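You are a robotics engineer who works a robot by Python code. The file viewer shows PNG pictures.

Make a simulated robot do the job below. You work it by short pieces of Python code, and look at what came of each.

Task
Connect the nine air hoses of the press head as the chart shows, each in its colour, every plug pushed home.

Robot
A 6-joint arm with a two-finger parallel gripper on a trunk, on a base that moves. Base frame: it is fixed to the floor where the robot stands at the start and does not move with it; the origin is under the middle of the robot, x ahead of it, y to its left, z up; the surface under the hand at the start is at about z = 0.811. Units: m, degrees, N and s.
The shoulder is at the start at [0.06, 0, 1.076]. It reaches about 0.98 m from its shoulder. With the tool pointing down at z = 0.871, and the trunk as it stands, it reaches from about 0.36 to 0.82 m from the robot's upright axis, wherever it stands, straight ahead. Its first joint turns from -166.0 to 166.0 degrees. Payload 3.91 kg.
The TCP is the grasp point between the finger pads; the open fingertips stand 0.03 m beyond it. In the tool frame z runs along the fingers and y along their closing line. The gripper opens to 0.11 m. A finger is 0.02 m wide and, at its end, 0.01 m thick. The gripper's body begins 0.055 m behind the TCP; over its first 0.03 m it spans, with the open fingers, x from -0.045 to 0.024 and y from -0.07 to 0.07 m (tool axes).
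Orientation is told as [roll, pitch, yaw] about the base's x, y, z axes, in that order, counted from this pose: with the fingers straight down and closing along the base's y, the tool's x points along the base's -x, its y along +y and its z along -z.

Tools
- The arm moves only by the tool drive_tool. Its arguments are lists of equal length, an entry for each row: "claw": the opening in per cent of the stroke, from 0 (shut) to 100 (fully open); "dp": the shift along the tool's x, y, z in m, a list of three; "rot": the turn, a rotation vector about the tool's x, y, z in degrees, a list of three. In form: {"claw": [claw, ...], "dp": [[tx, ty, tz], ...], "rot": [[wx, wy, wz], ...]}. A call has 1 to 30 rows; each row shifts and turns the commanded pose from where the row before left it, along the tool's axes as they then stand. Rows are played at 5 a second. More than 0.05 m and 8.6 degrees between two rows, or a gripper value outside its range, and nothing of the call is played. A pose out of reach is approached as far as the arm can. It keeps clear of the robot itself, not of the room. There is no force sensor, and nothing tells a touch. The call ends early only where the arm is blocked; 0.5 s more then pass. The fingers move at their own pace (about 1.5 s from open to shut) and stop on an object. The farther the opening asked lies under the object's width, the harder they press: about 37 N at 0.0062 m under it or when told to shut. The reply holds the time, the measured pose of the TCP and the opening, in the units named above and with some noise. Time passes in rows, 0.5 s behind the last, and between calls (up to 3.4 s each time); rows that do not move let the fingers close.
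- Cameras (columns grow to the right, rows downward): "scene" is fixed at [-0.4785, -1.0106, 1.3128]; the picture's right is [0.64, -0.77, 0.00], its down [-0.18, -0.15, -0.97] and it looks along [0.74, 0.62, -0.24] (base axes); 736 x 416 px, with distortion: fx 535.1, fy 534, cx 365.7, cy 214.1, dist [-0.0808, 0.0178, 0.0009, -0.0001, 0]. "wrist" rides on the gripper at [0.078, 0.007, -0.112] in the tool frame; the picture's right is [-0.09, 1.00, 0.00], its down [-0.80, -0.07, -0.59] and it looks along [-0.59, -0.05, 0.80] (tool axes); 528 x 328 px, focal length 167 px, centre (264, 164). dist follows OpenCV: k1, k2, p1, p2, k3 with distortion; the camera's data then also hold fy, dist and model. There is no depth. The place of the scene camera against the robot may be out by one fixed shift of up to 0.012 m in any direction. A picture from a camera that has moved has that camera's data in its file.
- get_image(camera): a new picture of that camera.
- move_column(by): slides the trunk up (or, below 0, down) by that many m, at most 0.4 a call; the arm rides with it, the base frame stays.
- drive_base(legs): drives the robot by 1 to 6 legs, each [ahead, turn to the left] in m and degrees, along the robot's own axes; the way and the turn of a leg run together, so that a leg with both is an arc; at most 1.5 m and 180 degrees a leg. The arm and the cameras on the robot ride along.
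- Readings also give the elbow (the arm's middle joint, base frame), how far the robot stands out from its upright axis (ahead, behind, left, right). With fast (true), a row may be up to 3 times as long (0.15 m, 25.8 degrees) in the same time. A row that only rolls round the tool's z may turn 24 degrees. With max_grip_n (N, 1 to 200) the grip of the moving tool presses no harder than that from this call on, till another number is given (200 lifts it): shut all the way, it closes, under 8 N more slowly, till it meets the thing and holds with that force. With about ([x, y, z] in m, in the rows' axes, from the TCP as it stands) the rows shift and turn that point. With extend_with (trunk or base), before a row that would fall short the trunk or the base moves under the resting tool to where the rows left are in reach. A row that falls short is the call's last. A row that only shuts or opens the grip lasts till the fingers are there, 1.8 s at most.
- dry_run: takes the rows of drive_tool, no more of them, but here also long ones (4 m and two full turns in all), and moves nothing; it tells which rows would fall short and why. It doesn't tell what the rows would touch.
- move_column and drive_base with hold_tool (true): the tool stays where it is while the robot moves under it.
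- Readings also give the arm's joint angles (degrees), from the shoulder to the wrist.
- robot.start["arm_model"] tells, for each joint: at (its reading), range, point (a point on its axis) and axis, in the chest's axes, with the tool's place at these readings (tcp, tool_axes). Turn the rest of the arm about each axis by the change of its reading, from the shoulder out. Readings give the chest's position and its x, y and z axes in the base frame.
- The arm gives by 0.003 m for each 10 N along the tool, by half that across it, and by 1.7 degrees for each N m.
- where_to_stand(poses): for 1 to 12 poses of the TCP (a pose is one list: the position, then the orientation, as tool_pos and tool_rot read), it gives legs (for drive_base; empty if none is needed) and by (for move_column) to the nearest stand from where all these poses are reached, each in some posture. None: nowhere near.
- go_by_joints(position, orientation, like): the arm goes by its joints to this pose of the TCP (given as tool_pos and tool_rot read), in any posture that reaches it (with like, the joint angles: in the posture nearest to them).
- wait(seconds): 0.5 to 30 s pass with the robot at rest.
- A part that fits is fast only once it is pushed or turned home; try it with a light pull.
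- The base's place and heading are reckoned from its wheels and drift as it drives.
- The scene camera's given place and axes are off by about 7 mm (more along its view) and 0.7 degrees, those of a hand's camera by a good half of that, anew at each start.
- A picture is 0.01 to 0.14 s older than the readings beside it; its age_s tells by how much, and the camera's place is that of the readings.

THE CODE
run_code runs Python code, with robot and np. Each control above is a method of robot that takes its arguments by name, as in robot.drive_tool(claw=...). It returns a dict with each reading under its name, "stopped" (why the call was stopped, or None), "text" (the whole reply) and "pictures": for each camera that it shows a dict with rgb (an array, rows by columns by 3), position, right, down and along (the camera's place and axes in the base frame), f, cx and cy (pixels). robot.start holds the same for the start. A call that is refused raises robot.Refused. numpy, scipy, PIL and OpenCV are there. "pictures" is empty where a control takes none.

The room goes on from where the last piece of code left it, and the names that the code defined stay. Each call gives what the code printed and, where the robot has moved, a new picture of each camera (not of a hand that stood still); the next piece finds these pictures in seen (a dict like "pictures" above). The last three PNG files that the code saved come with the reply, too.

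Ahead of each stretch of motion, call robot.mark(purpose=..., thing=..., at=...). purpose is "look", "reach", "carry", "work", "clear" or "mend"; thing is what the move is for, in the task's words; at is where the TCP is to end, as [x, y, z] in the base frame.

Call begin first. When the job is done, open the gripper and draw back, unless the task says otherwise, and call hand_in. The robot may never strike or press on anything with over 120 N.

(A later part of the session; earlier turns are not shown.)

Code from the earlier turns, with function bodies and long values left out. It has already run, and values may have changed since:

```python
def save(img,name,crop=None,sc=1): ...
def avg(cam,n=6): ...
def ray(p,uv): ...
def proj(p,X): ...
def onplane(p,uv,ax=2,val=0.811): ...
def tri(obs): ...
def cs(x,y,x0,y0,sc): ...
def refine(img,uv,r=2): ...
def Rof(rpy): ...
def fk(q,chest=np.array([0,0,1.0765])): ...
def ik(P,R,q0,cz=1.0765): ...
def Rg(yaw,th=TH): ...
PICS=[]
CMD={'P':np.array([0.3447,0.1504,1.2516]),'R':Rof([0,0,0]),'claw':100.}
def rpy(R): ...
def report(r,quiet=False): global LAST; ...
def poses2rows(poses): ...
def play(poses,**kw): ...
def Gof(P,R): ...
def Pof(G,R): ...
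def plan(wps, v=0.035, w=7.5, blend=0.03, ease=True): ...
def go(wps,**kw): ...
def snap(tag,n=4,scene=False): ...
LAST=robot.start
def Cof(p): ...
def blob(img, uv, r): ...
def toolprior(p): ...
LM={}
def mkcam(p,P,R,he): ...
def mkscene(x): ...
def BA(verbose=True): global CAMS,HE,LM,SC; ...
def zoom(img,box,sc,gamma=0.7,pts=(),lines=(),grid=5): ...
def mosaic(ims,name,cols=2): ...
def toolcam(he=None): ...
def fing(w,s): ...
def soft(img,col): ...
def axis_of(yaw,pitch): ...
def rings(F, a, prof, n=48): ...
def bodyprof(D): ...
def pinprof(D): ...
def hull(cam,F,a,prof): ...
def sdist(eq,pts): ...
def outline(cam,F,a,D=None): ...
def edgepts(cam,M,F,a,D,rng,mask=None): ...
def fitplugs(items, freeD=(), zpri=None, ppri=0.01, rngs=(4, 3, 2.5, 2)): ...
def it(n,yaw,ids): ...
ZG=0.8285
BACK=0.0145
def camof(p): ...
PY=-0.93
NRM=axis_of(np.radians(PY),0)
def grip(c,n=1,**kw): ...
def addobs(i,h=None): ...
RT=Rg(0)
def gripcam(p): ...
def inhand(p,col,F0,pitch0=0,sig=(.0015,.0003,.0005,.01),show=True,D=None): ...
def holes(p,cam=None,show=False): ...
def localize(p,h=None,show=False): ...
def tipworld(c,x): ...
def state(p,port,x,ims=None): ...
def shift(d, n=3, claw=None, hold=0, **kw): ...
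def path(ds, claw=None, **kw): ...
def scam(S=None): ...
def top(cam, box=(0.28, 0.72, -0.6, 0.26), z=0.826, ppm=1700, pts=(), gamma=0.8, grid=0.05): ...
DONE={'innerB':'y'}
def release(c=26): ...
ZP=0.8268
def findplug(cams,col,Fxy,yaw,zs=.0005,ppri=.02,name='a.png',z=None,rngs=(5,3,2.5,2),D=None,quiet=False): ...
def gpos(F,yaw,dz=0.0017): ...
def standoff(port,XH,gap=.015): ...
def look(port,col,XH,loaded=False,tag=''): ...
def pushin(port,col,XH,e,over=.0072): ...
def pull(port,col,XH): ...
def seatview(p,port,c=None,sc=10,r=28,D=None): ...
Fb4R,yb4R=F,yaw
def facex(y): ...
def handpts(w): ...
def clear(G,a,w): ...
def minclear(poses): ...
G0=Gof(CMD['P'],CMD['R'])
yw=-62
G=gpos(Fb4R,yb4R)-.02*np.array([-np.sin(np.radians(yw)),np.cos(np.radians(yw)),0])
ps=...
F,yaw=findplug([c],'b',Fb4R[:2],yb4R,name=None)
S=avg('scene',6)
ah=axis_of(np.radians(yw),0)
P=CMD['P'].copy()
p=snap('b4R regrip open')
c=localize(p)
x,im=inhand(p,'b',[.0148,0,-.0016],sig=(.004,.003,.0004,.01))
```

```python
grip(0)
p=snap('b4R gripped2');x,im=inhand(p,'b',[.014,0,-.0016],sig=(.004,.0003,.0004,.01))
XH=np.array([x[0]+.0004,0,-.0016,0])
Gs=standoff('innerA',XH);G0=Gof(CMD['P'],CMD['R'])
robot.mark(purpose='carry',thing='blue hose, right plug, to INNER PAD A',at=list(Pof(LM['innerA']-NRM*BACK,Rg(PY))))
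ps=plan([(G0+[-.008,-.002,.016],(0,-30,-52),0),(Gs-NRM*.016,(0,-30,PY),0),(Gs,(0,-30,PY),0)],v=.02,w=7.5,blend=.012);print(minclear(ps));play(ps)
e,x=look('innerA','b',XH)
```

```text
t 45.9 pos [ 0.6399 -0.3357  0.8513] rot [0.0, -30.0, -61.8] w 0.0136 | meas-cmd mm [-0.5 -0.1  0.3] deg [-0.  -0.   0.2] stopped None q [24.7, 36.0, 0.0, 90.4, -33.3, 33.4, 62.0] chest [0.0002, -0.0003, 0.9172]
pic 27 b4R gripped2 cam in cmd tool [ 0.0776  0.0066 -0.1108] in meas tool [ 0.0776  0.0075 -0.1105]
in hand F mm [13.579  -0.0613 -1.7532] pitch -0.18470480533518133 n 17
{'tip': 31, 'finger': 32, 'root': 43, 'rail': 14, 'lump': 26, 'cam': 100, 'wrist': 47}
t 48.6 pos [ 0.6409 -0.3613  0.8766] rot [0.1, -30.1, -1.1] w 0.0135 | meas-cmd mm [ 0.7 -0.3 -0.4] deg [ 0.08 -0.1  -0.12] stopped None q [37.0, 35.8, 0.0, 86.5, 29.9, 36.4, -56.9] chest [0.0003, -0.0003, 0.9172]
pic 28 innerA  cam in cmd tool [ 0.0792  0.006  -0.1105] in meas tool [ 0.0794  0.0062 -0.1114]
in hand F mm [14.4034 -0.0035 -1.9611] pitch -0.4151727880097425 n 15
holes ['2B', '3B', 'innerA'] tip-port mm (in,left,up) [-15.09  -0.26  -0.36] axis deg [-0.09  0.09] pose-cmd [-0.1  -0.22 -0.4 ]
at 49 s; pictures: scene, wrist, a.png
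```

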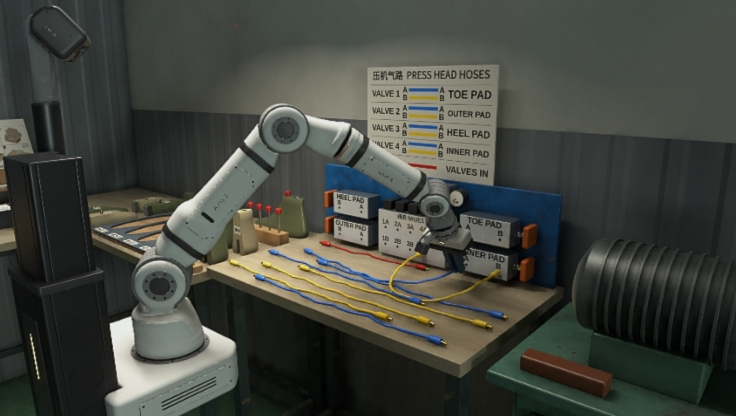

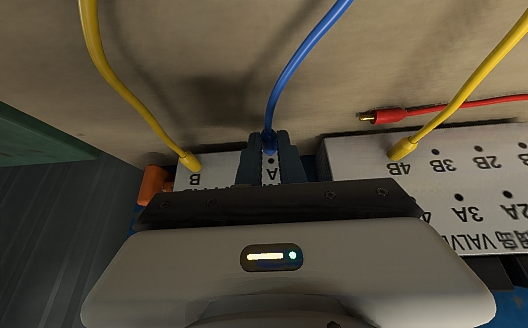

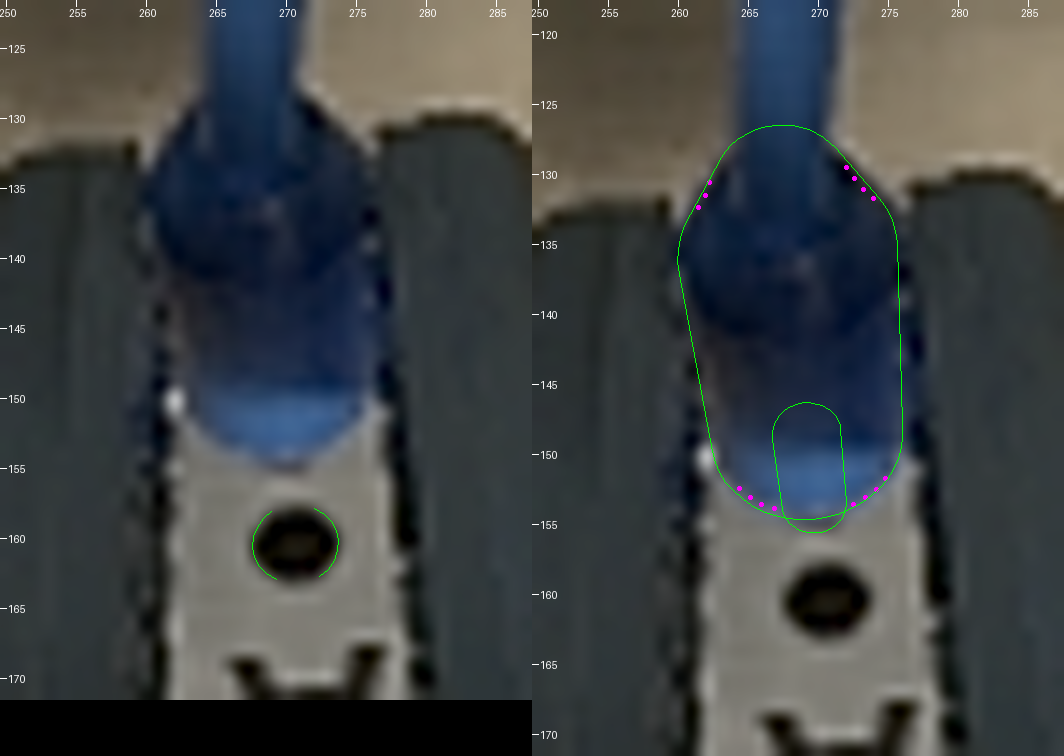

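```python
def insert(port,col,XH,e,tol=.0007,over=.0062):
    addobs(len(PICS)-1,holes(PICS[-1]))
    robot.mark(purpose='work',thing={'y':'yellow','b':'blue','r':'red'}[col]+' hose plug, push into '+port,at=list(Pof(LM[port]-NRM*XH[0],Rg(PY))))
    shift([-e[0]-.0022,-e[1]*.8,-e[2]*.4],3)
    e,x=look(port,col,XH,tag='mouth')
    if np.hypot(e[1],e[2])>tol*2: print('OFF AXIS');return None
    return pushin(port,col,XH,e,over)
XH=np.array([.014,0,-.0019,0]);e=state(PICS[-1],'innerA',XH)
e=insert('innerA','b',XH,e)
```

```text
holes ['2B', '3B', 'innerA'] tip-port mm (in,left,up) [-15.07  -0.26  -0.66] axis deg [-0.09  0.09] pose-cmd [-0.1  -0.22 -0.4 ]
t 49.8 pos [ 0.6535 -0.3603  0.8761] rot [0.0, -30.1, -1.1] w 0.0135 | meas-cmd mm [ 0.5  0.7 -1.2] deg [-0.   -0.1  -0.17] stopped None q [36.2, 37.1, 0.0, 84.1, 28.7, 37.0, -55.0] chest [0.0003, -0.0003, 0.9172]
pic 29 innerA mouth cam in cmd tool [ 0.0783  0.0061 -0.1092] in meas tool [ 0.0779  0.0051 -0.1106]
in hand F mm [14.669   0.036  -2.1482] pitch -0.36551205835813344 n 16
holes ['2B', '3B'] tip-port mm (in,left,up) [-2.04  0.12 -0.4 ] axis deg [-0.1   0.11] pose-cmd [ 0.07 -0.04 -0.42]
t 51.4 pos [ 0.6625 -0.3608  0.8765] rot [0.1, -30.1, -1.2] w 0.0135 | meas-cmd mm [-0.1  0.4 -1.1] deg [ 0.08 -0.1  -0.22] stopped None q [35.8, 38.0, 0.0, 82.3, 27.8, 37.6, -53.5] chest [0.0001, -0.0004, 0.9172]
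pic 30 innerA half cam in cmd tool [ 0.0784  0.0067 -0.1113] in meas tool [ 0.0776  0.0059 -0.1124]
in hand F mm [14.3655 -0.0168 -2.0634] pitch -0.22443148587038758 n 16
holes ['2B', '3B'] tip-port mm (in,left,up) [6.54 0.19 0.04] axis deg [-0.16  0.08] pose-cmd [-0.89  0.16 -0.24]
t 52.7 pos [ 0.6686 -0.3611  0.8769] rot [0.3, -29.7, -1.2] w 0.0135 | meas-cmd mm [-6.2  0.3 -0.7] deg [ 0.27  0.3  -0.12] stopped None q [35.3, 39.2, 0.0, 80.1, 26.5, 38.7, -51.8] chest [-0.0016, 0.0001, 0.9167]
pic 31 innerA home cam in cmd tool [ 0.0819  0.0064 -0.1141] in meas tool [ 0.0767  0.0062 -0.1112]
in hand F mm [14.2011 -0.1111 -2.0375] pitch -0.0930133728173313 n 19
holes ['2B', '3B'] tip-port mm (in,left,up) [13.67 -0.03 -0.13] axis deg [-0.07 -0.34] pose-cmd [-6.01 -0.02 -0.21]
at 53 s; pictures: scene, wrist, a.png
```

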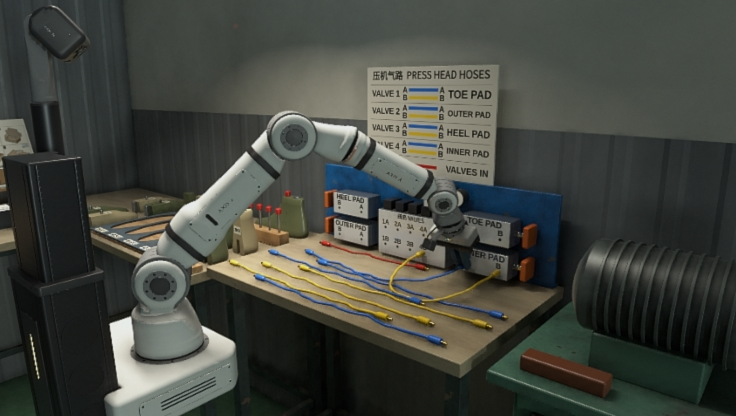

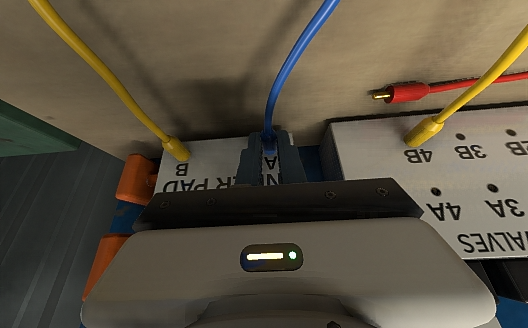

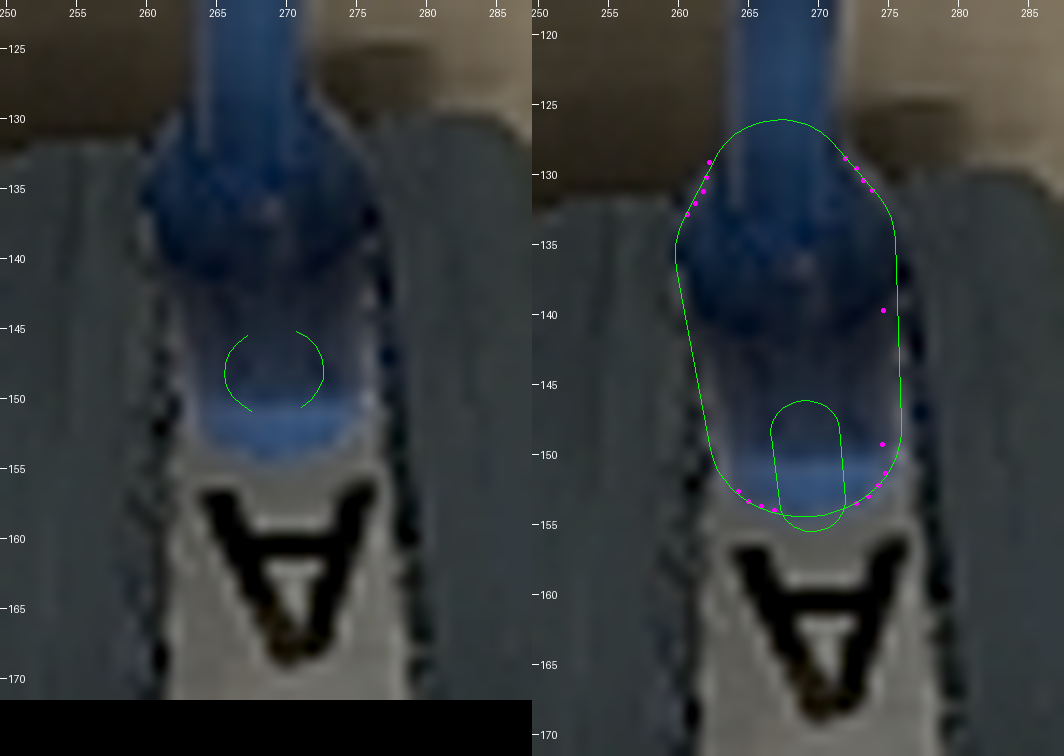

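```python
e,x=pull('innerA','b',XH)
mosaic(seatview(PICS[-1],'4B')+seatview(PICS[-1],'innerB'),'b.png')
S=scam();top(S).save('c.png')
```

```text
t 53.5 pos [ 0.6683 -0.361   0.8765] rot [0.0, -30.2, -1.1] w 0.0135 | meas-cmd mm [ 1.7  0.3 -1.1] deg [-0.   -0.2  -0.17] stopped None q [35.4, 38.7, 0.0, 81.1, 27.7, 37.7, -53.1] chest [0.001, -0.0002, 0.9181]
pic 32 innerA pull cam in cmd tool [ 0.0769  0.0072 -0.1103] in meas tool [ 0.0774  0.0065 -0.1124]
in hand F mm [13.9706 -0.0966 -2.0029] pitch -0.01605643266893879 n 17
holes ['2B', '3B'] tip-port mm (in,left,up) [13.36 -0.19  0.19] axis deg [-0.13  0.3 ] pose-cmd [ 1.86 -0.28 -0.2 ]
at 53 s; pictures: scene, wrist, a.png, b.png, c.png
```

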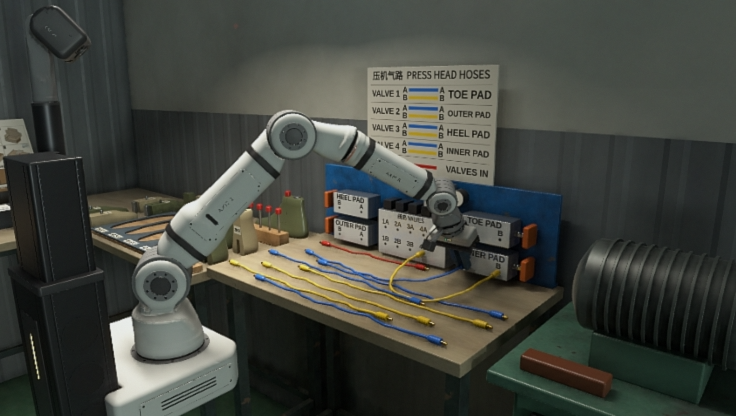

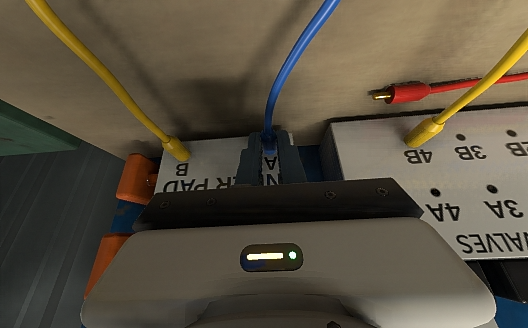

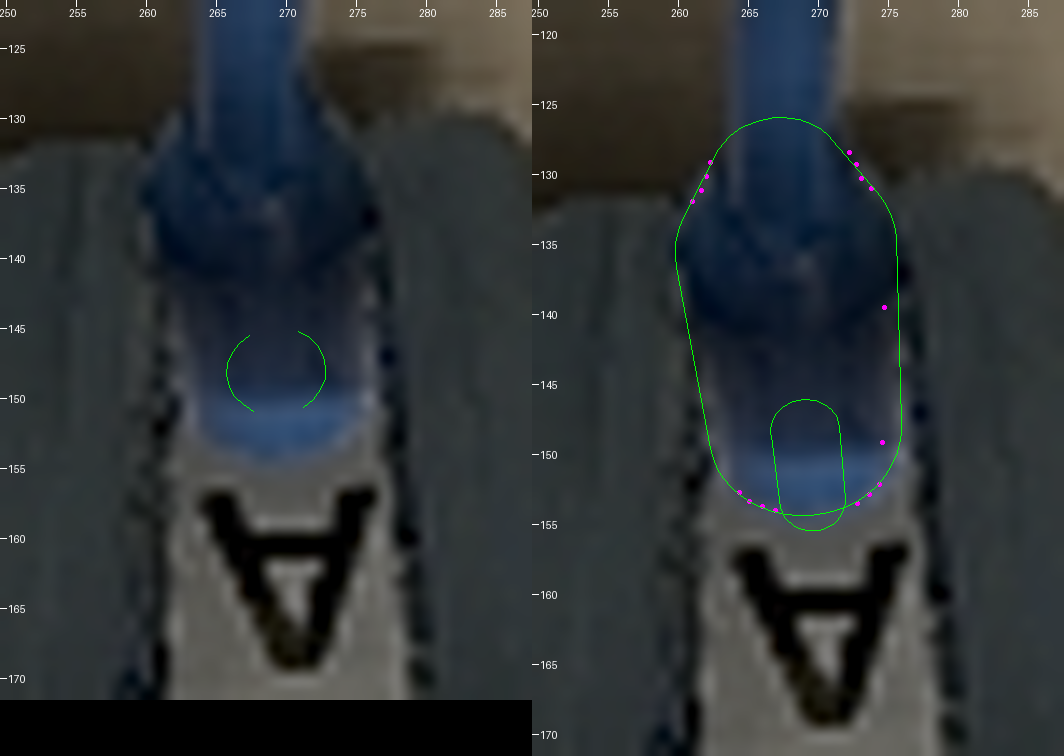

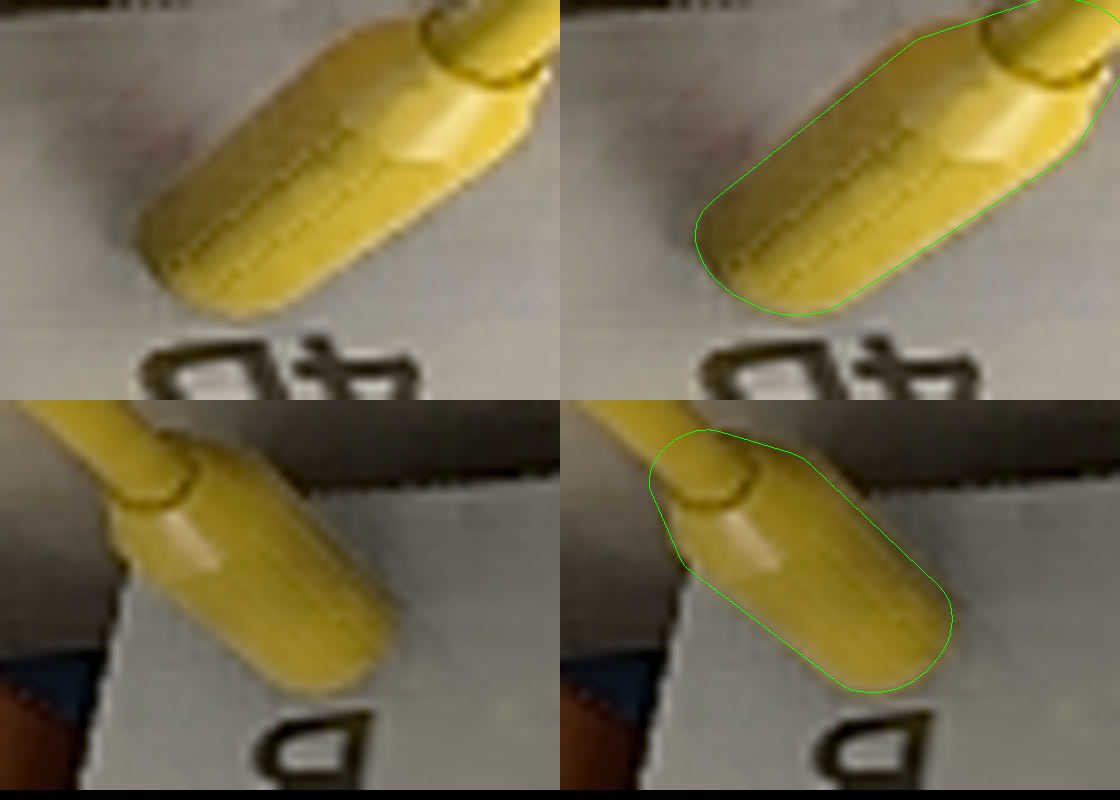

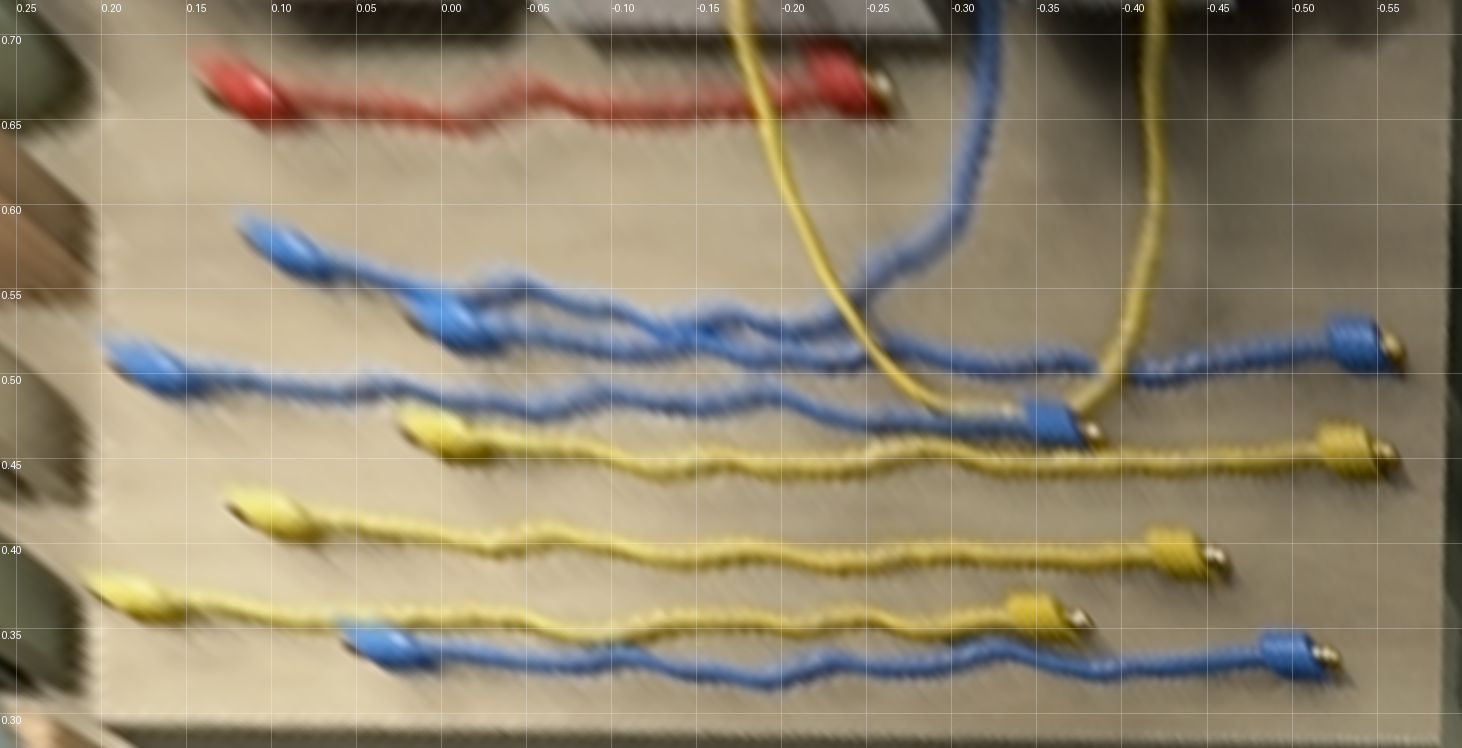

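```python
DONE['innerA']='b'
def over(thing,Gxy,yaw,via,c=24,h=.04,v=.04):
    G0=Gof(CMD['P'],CMD['R']);ah=axis_of(np.radians(yaw),0)
    Gp=np.array([Gxy[0],Gxy[1],ZG+h])-ah*.006
    robot.mark(purpose='reach',thing=thing,at=list(Pof([Gxy[0],Gxy[1],ZG],Rg(yaw))))
    ps=plan([(G0+[-.022,0,.036],(0,-30,PY),CMD['claw'])]+[(g,(0,-30,y),c) for g,y in via]+[(Gp,(0,-30,yaw),c)],v=v,blend=.04);print(minclear(ps));play(ps)
    p=snap('over '+thing);c=localize(p)
    top(c,(Gxy[0]-.08,Gxy[0]+.08,Gxy[1]-.09,Gxy[1]+.09),ppm=5000,grid=.01,z=ZP).save('b.png')
    return c
release(20)
c1=over('blue hose, left plug',(.571,.089),78,[((0.61,-0.26,.91),15),((0.575,0.0,.90),68)])
F,yaw=findplug([c1],'b',(.574,.103),78)
```

```text
t 54.2 pos [ 0.6664 -0.3615  0.8764] rot [-0.1, -30.0, -1.1] w 0.0216 | meas-cmd mm [-0.2 -0.2 -1.2] deg [-0.09  0.   -0.22] stopped None q [35.5, 38.5, 0.0, 81.4, 27.4, 37.7, -52.9] chest [0.0008, -0.0002, 0.9181]
{'tip': 12, 'finger': 25, 'root': 52, 'rail': 44, 'lump': 24, 'cam': 145, 'wrist': 61}
t 57.9 pos [0.5657 0.0704 0.8888] rot [-0.1, -29.8, 77.8] w 0.0254 | meas-cmd mm [-1.3 -0.  -2.2] deg [-0.21 -0.04 -0.25] stopped None q [3.4, 21.0, 0.0, 109.2, 38.7, 51.8, -106.2] chest [0.0009, -0.0002, 0.9181]
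pic 33 over blue hose, left plug cam in cmd tool [ 0.0798  0.0055 -0.1099] in meas tool [ 0.0788  0.0035 -0.1114]
F [0.5722 0.0978 0.8268] yaw 77.3 pitch -0.1 bias -0.08 n [61] rms 0.14
at 58 s; pictures: scene, wrist, b.png, a.png
```

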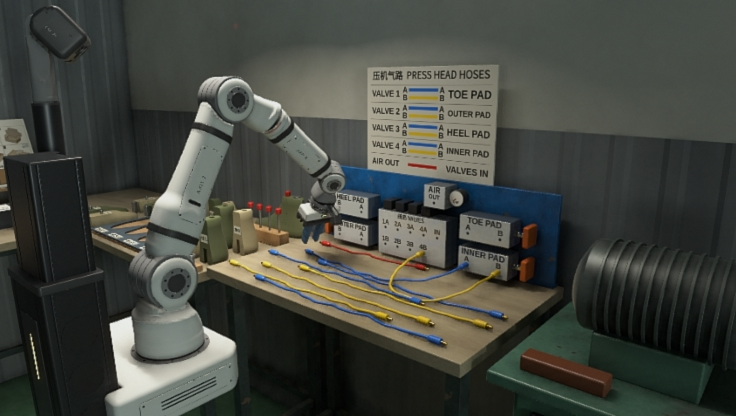

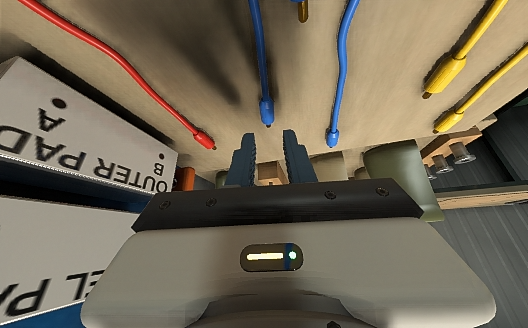

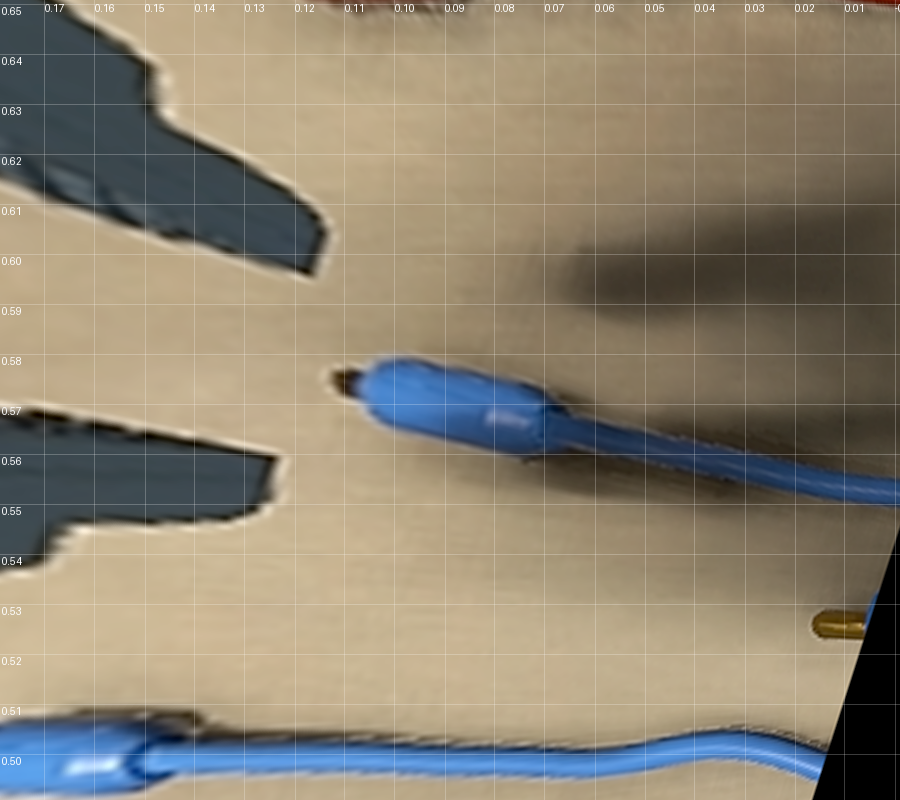

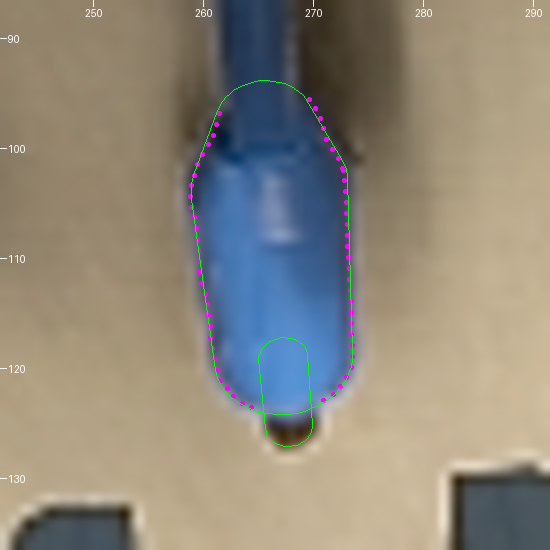

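```python
def down(c1,col,F,yaw,c=None,dz=.0019,D=None,z=None):
    G=gpos(F,yaw,dz);c=CMD['claw'] if c is None else c
    go([(G+[0,0,.014],(0,-30,yaw),c),(G,(0,-30,yaw),c)],v=.016,w=5,blend=.006)
    p=snap('at plug');c2=localize(p)
    F,yaw=findplug([c1,c2],col,F[:2],yaw,zs=.001,D=D,z=z)
    Fg=RT@c2['R'].T@(F-Gof(c2['P'],c2['R']));print('F in grip frame',Fg*1e3,'G real',Gof(c2['P'],c2['R']))
    return Fg
Fg=down(c1,'b',F,yaw)
```

```text
t 59.1 pos [0.5652 0.0706 0.8514] rot [0.0, -30.0, 77.2] w 0.0254 | meas-cmd mm [-0.9 -0.3  0.2] deg [ 0.   0.  -0.1] stopped None q [3.4, 24.1, 0.0, 111.5, 41.9, 47.5, -110.5] chest [0.0007, -0.0002, 0.9182]
pic 34 at plug cam in cmd tool [ 0.079   0.0067 -0.1114] in meas tool [ 0.0787  0.0057 -0.111 ]
F [0.5723 0.0971 0.8271] yaw 77.5 pitch -0.7 bias -0.1 n [61, 56] rms 0.25
F in grip frame [13.8943 -0.7706 -1.2821] G real [0.5684 0.0837 0.8283]
at 59 s; pictures: scene, wrist, a.png
```

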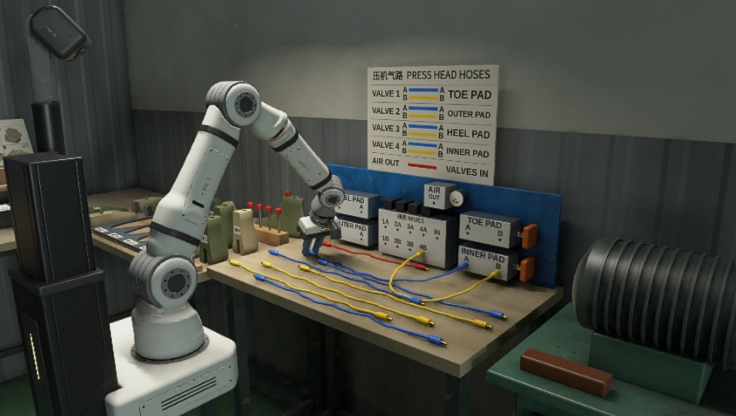

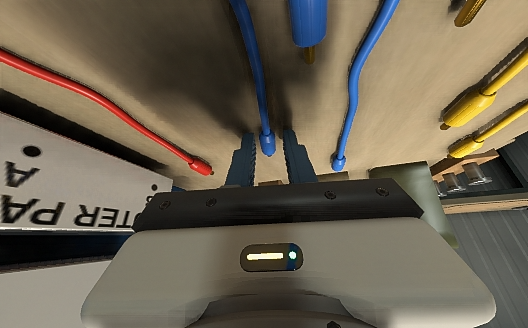

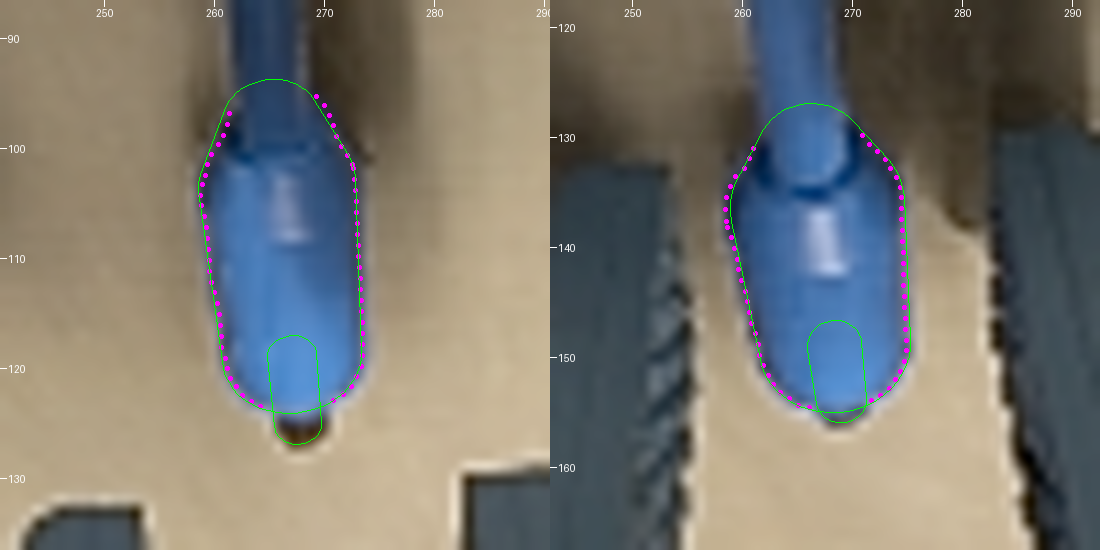

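```python
def carry(port,col,Fg,via,thing,v=.032,D=None):
    grip(0)
    p=snap('gripped');x,im=inhand(p,col,[Fg[0],0,Fg[2]],sig=(.003,.0003,.0003,.01),D=D);im.save('b.png')
    XH=np.array([x[0]+{'y':-.0003,'b':.0002,'r':0}[col],0,x[2],0])
    if not(.0115<XH[0]<.019) or LAST['grip_width']<.009: print('BAD GRIP');return None,None
    Gs=standoff(port,XH);G0=Gof(CMD['P'],CMD['R']);y0=rpy(CMD['R'])[2]
    robot.mark(purpose='carry',thing=thing,at=list(Pof(LM[port]-NRM*XH[0],Rg(PY))))
    ps=plan([(G0+[0,0,.03]-axis_of(np.radians(y0),0)*.008,(0,-30,y0*.97),0)]+[(g,(0,-30,y),0) for g,y in via]+[(Gs-NRM*.022,(0,-30,PY),0),(Gs,(0,-30,PY),0)],v=v,w=7.5,blend=.03);print(minclear(ps));play(ps)
    e,x=look(port,col,XH)
    return XH,e
XH,e=carry('4A','b',Fg,[((0.575,-0.05,.90),50),((0.60,-0.18,.915),12)],'blue hose, left plug, to valve 4A')
```

```text
t 59.9 pos [0.5652 0.0703 0.8514] rot [-0.1, -30.0, 77.3] w 0.0139 | meas-cmd mm [-0.9 -0.6  0.2] deg [-0.02 -0.08 -0.05] stopped None q [3.4, 24.1, 0.0, 111.5, 41.9, 47.5, -110.6] chest [0.0006, -0.0002, 0.9181]
pic 35 gripped cam in cmd tool [ 0.0793  0.0068 -0.1116] in meas tool [ 0.0787  0.0058 -0.111 ]
in hand F mm [13.5143  0.2524 -1.3726] pitch -0.043751354150131025 n 18
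{'tip': 31, 'finger': 44, 'root': 72, 'rail': 64, 'lump': 43, 'cam': 150, 'wrist': 101}
t 63.4 pos [ 0.6423 -0.2257  0.9291] rot [0.4, -30.0, -1.1] w 0.0138 | meas-cmd mm [-0.4 -0.9 -1.8] deg [ 0.35 -0.01  0.03] stopped None q [25.1, 23.5, 0.0, 97.9, 22.6, 32.9, -40.5] chest [0.0008, -0.0002, 0.9181]
pic 36 4A  cam in cmd tool [ 0.0791  0.0059 -0.1103] in meas tool [ 0.0779  0.0072 -0.1116]
in hand F mm [14.4546 -0.1108 -1.6657] pitch -0.5279623778539643 n 15
holes ['heelA', 'outerA', '1A', '2A', '3A', '4A', 'IN', '1B', '2B', '3B'] tip-port mm (in,left,up) [-15.8   -0.57  -0.72] axis deg [0.03 0.04] pose-cmd [-0.81 -0.57 -0.74]
at 63 s; pictures: scene, wrist, b.png, a.png
```

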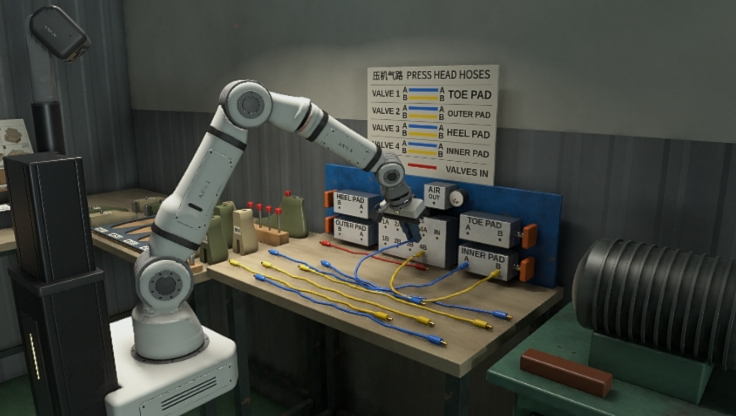

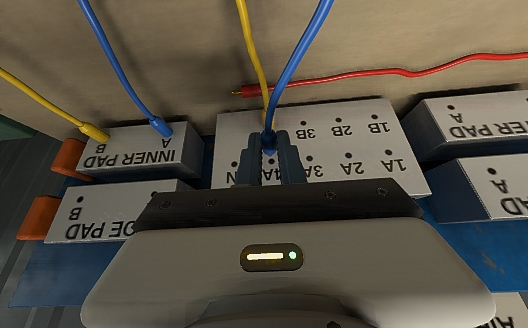

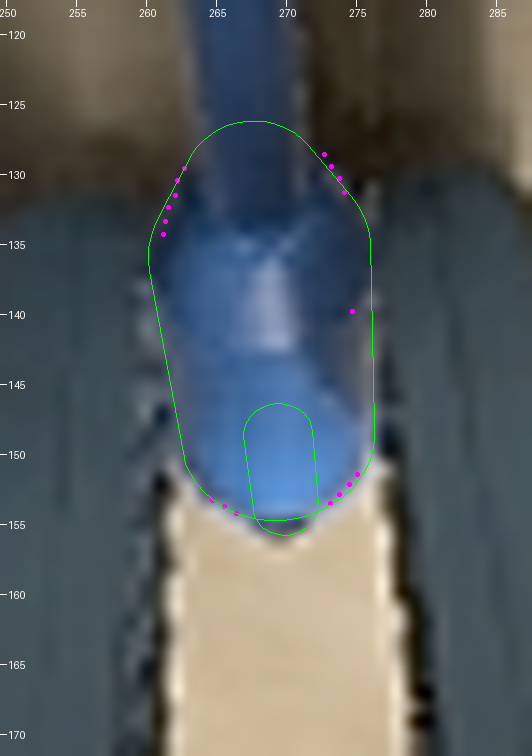

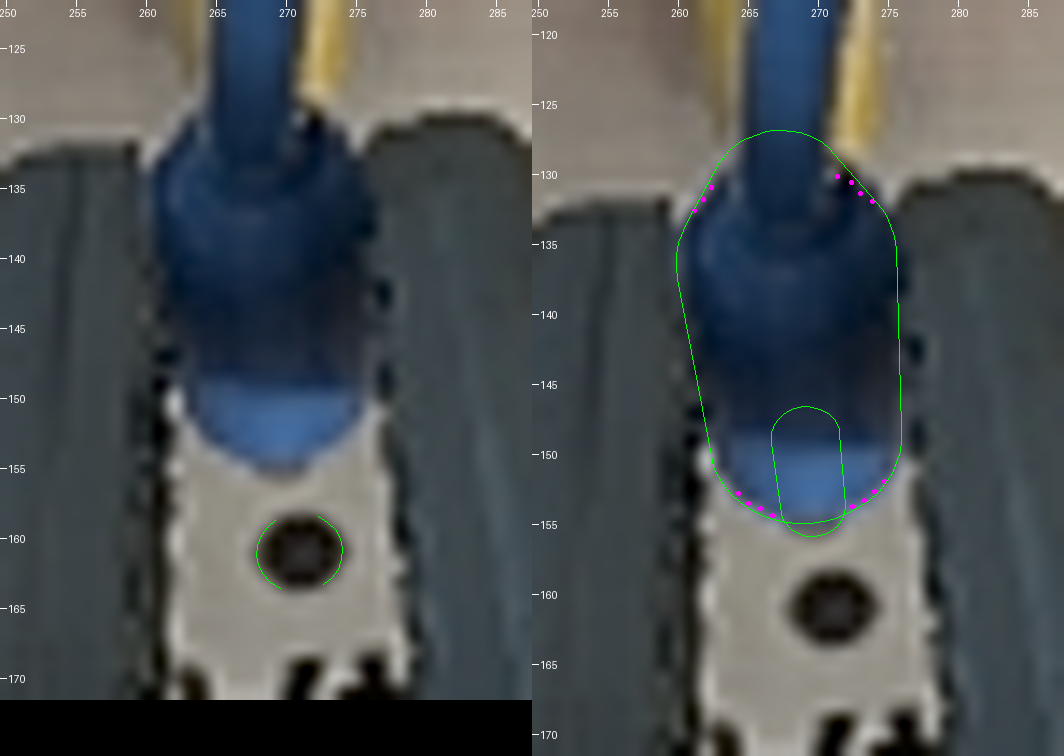

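```python
e=insert('4A','b',XH,e)
```

```text
t 64.6 pos [ 0.6551 -0.2251  0.9291] rot [0.3, -30.0, -1.0] w 0.0138 | meas-cmd mm [-1.2 -0.5 -2.1] deg [ 0.26 -0.    0.08] stopped None q [24.4, 25.1, 0.0, 95.5, 21.7, 33.4, -38.9] chest [0.0008, -0.0002, 0.9181]
pic 37 4A mouth cam in cmd tool [ 0.0784  0.0056 -0.1097] in meas tool [ 0.0763  0.0065 -0.1108]
in hand F mm [13.7128 -0.1233 -1.5258] pitch -0.096967060112536 n 17
holes ['heelA', 'outerA', '1A', '2A', '3A', 'IN', '1B', '2B', '3B'] tip-port mm (in,left,up) [-1.96  0.33 -1.13] axis deg [ 0.06 -0.01] pose-cmd [-0.55 -0.14 -1.41]
t 65.9 pos [ 0.6642 -0.2246  0.9315] rot [0.3, -30.2, -1.1] w 0.0138 | meas-cmd mm [-1.6  0.4 -0.4] deg [ 0.26 -0.2  -0.02] stopped None q [24.1, 26.0, 0.0, 93.9, 20.9, 34.0, -37.7] chest [0.0005, -0.0002, 0.9181]
pic 38 4A half cam in cmd tool [ 0.0809  0.0048 -0.1116] in meas tool [ 0.0789  0.0046 -0.1115]
in hand F mm [13.9336 -0.2225 -1.5533] pitch -0.12303483147699545 n 18
holes ['heelA', 'outerA', '1A', '2A', '3A', 'IN', '1B', '2B', '3B'] tip-port mm (in,left,up) [5.54 0.11 0.57] axis deg [-0.04  0.09] pose-cmd [-2.51 -0.06 -0.55]
t 67.2 pos [ 0.6702 -0.2249  0.9309] rot [0.0, -29.6, -1.0] w 0.0138 | meas-cmd mm [-7.2  0.3 -1. ] deg [ 0.01  0.4  -0.07] stopped None q [23.6, 27.2, 0.0, 91.8, 19.2, 35.1, -35.9] chest [-0.0021, 0.0001, 0.9153]
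pic 39 4A home cam in cmd tool [ 0.0821  0.0059 -0.1135] in meas tool [ 0.0761  0.0056 -0.1103]
in hand F mm [14.3539 -0.0882 -1.5936] pitch -0.2985865073456348 n 16
holes ['outerA', '1A', '2A', '3A', 'IN', '1B', '2B', '3B'] tip-port mm (in,left,up) [12.19  0.08  0.59] axis deg [-0.03 -0.49] pose-cmd [-7.5  -0.01 -0.26]
at 67 s; pictures: scene, wrist, a.png
```

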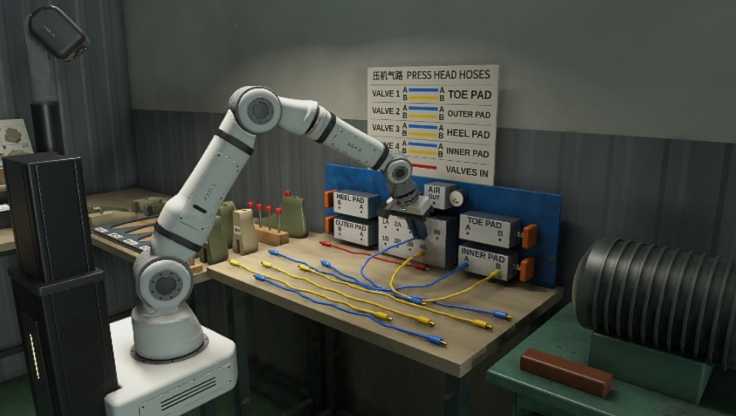

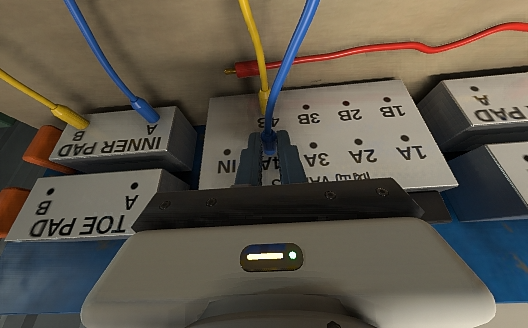

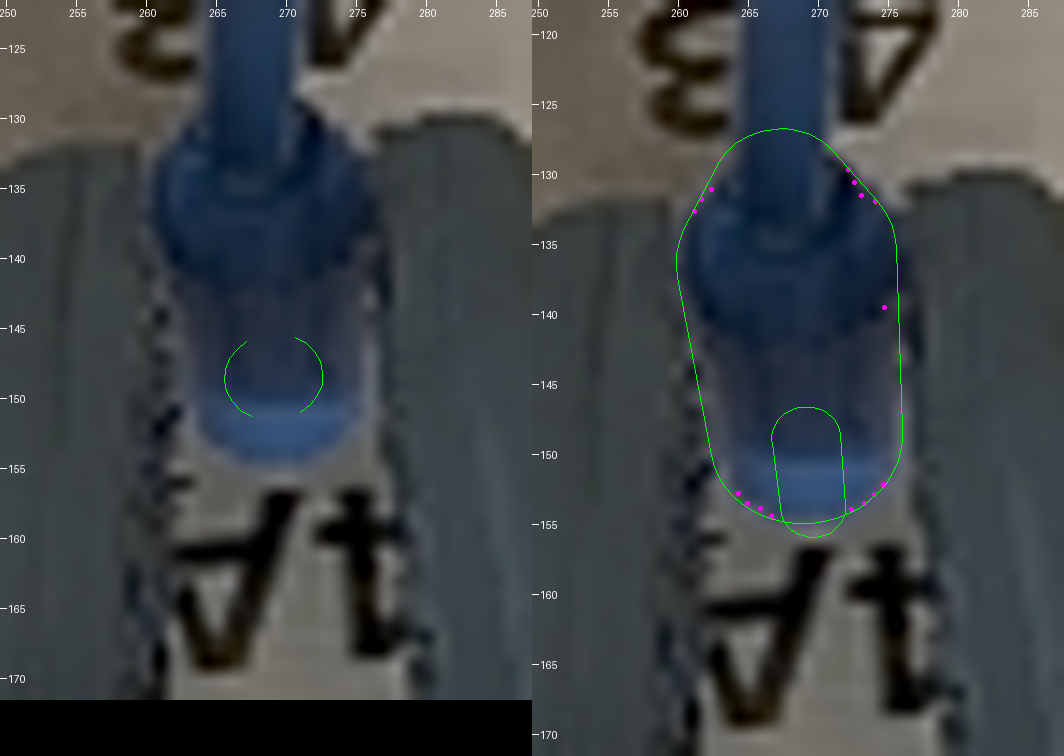

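```python
e,x=pull('4A','b',XH)
cr=[localize(PICS[i]) for i in (33,34)]+[CAMS[3]]
Fr,yr=findplug(cr,'r',(.662,.120),90,zs=.002,name='b.png')
findplug([CAMS[4],localize(PICS[24]),localize(PICS[25]),localize(PICS[32])],'r',(.666,-.255),-90,zs=.002,name='a.png')
S=scam();top(S).save('c.png')
```

```text
t 68.0 pos [ 0.6689 -0.2244  0.9314] rot [-0.2, -30.5, -1.0] w 0.0138 | meas-cmd mm [ 1.2  0.6 -0.5] deg [-0.18 -0.5  -0.17] stopped None q [23.8, 26.4, 0.0, 93.2, 20.6, 33.5, -37.2] chest [0.0007, -0.0002, 0.916]
pic 40 4A pull cam in cmd tool [ 0.0777  0.0068 -0.1074] in meas tool [ 0.0775  0.0056 -0.1091]
in hand F mm [14.5158 -0.0804 -1.6151] pitch -0.3730019347034082 n 17
holes ['outerA', '1A', '2A', '3A', 'IN', '1B', '2B', '3B'] tip-port mm (in,left,up) [12.02  0.06  0.69] axis deg [-0.2   0.51] pose-cmd [ 2.   -0.1  -0.62]
F [0.6609 0.1209 0.8273] yaw 88.4 pitch -1.7 bias -0.02 n [51, 52, 76] rms 0.17
F [ 0.6661 -0.2547  0.8266] yaw -88.6 pitch -0.2 bias -0.01 n [100, 71, 166, 98] rms 0.36
at 68 s; pictures: scene, wrist, b.png, c.png
```

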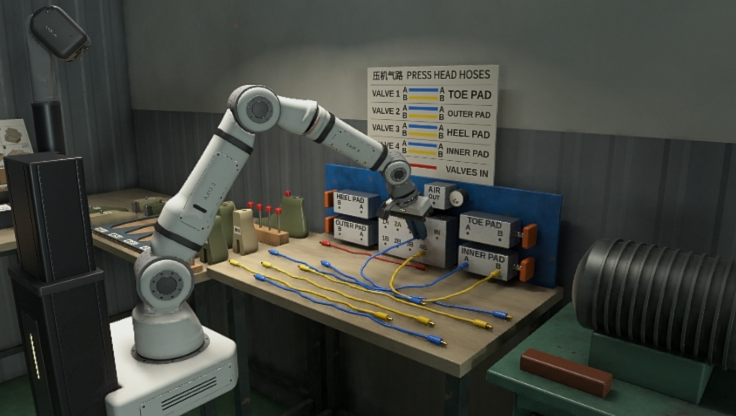

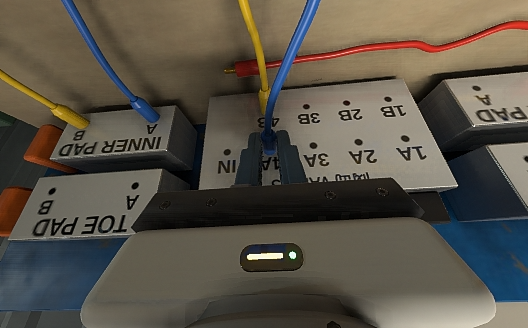

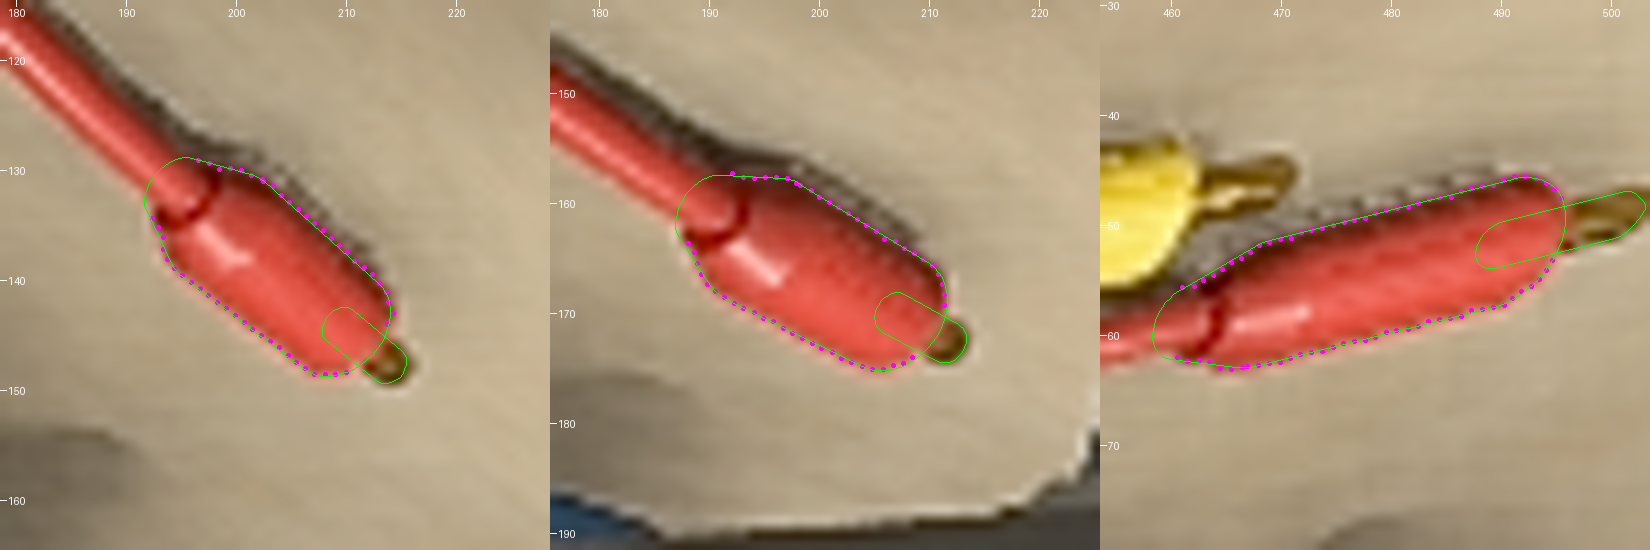

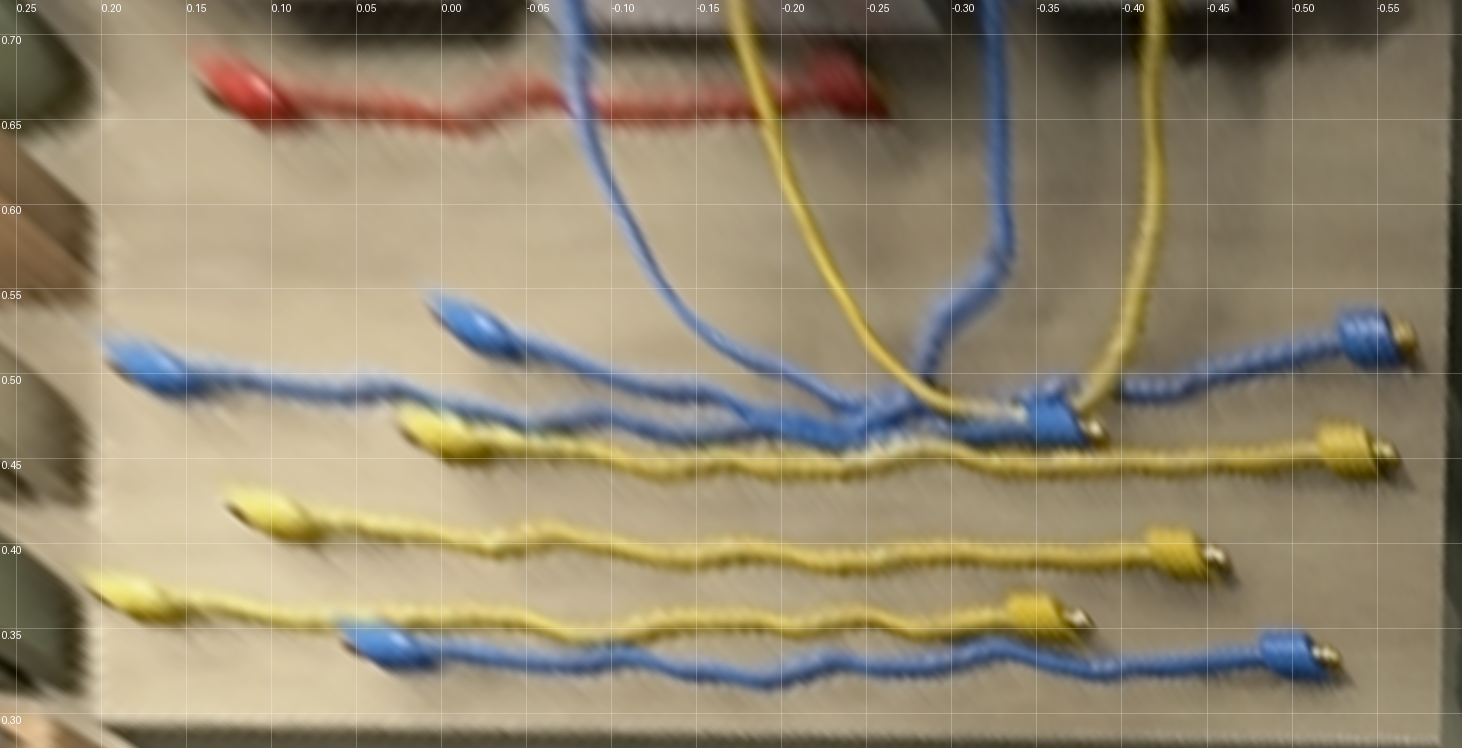

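```python
DONE['4A']='b'
release(20)
G0=Gof(CMD['P'],CMD['R']);yw=88.0
Gr=gpos(Fr,yr,.0019)+.0235*np.array([-np.sin(np.radians(yw)),np.cos(np.radians(yw)),0])-axis_of(np.radians(yw),0)*.0012
robot.mark(purpose='reach',thing='red hose, left plug',at=list(Pof(Gr,Rg(yw))))
ps=plan([(G0+[-.022,0,.034],(0,-30,PY),20),((0.622,-0.12,0.935),(0,-30,25),40),((0.622,0.07,0.89),(0,-30,82),64),(Gr+[-.001,-.002,.032],(0,-30,yw),64)],v=.04,blend=.04);print(minclear(ps),clear(Gr,(0,-30,yw),.0704))
play(ps)
p=snap('over rL');c1=localize(p,show=True)
F,yaw=findplug([c1],'r',Fr[:2],yr)
```

```text
t 68.8 pos [ 0.6676 -0.2249  0.9304] rot [-0.1, -29.9, -1.1] w 0.0212 | meas-cmd mm [-0.1  0.1 -1.5] deg [-0.08  0.1  -0.22] stopped None q [23.8, 26.4, 0.0, 93.3, 20.0, 34.0, -36.8] chest [0.0002, -0.0002, 0.916]
{'tip': 13, 'finger': 14, 'root': 11, 'rail': 10, 'lump': 25, 'cam': 57, 'wrist': 20} {np.str_('tip'): (20, [0.683, 0.115, 0.83]), np.str_('finger'): (14, [0.689, 0.102, 0.855]), np.str_('root'): (10, [0.692, 0.074, 0.905]), np.str_('rail'): (9, [0.693, 0.082, 0.915]), np.str_('lump'): (36, [0.667, 0.103, 0.921]), np.str_('cam'): (56, [0.645, -0.02, 0.907]), np.str_('wrist'): (19, [0.682, 0.024, 0.968])}
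t 72.5 pos [0.635  0.0914 0.8815] rot [0.1, -29.8, 88.0] w 0.0707 | meas-cmd mm [-0.5  0.3 -1.7] deg [-0.2   0.09  0.05] stopped None q [1.0, 31.9, 0.0, 92.3, 34.9, 60.2, -107.9] chest [0.0002, -0.0003, 0.916]
pic 41 over rL cam in cmd tool [ 0.0783  0.0076 -0.1101] in meas tool [ 0.0781  0.0072 -0.1114]
outerB [-1.04  0.14] r ratio 1.01 0.56
F [0.661  0.1219 0.8267] yaw 90.8 pitch -0.5 bias 0.01 n [59] rms 0.17
at 72 s; pictures: scene, wrist, a.png
```

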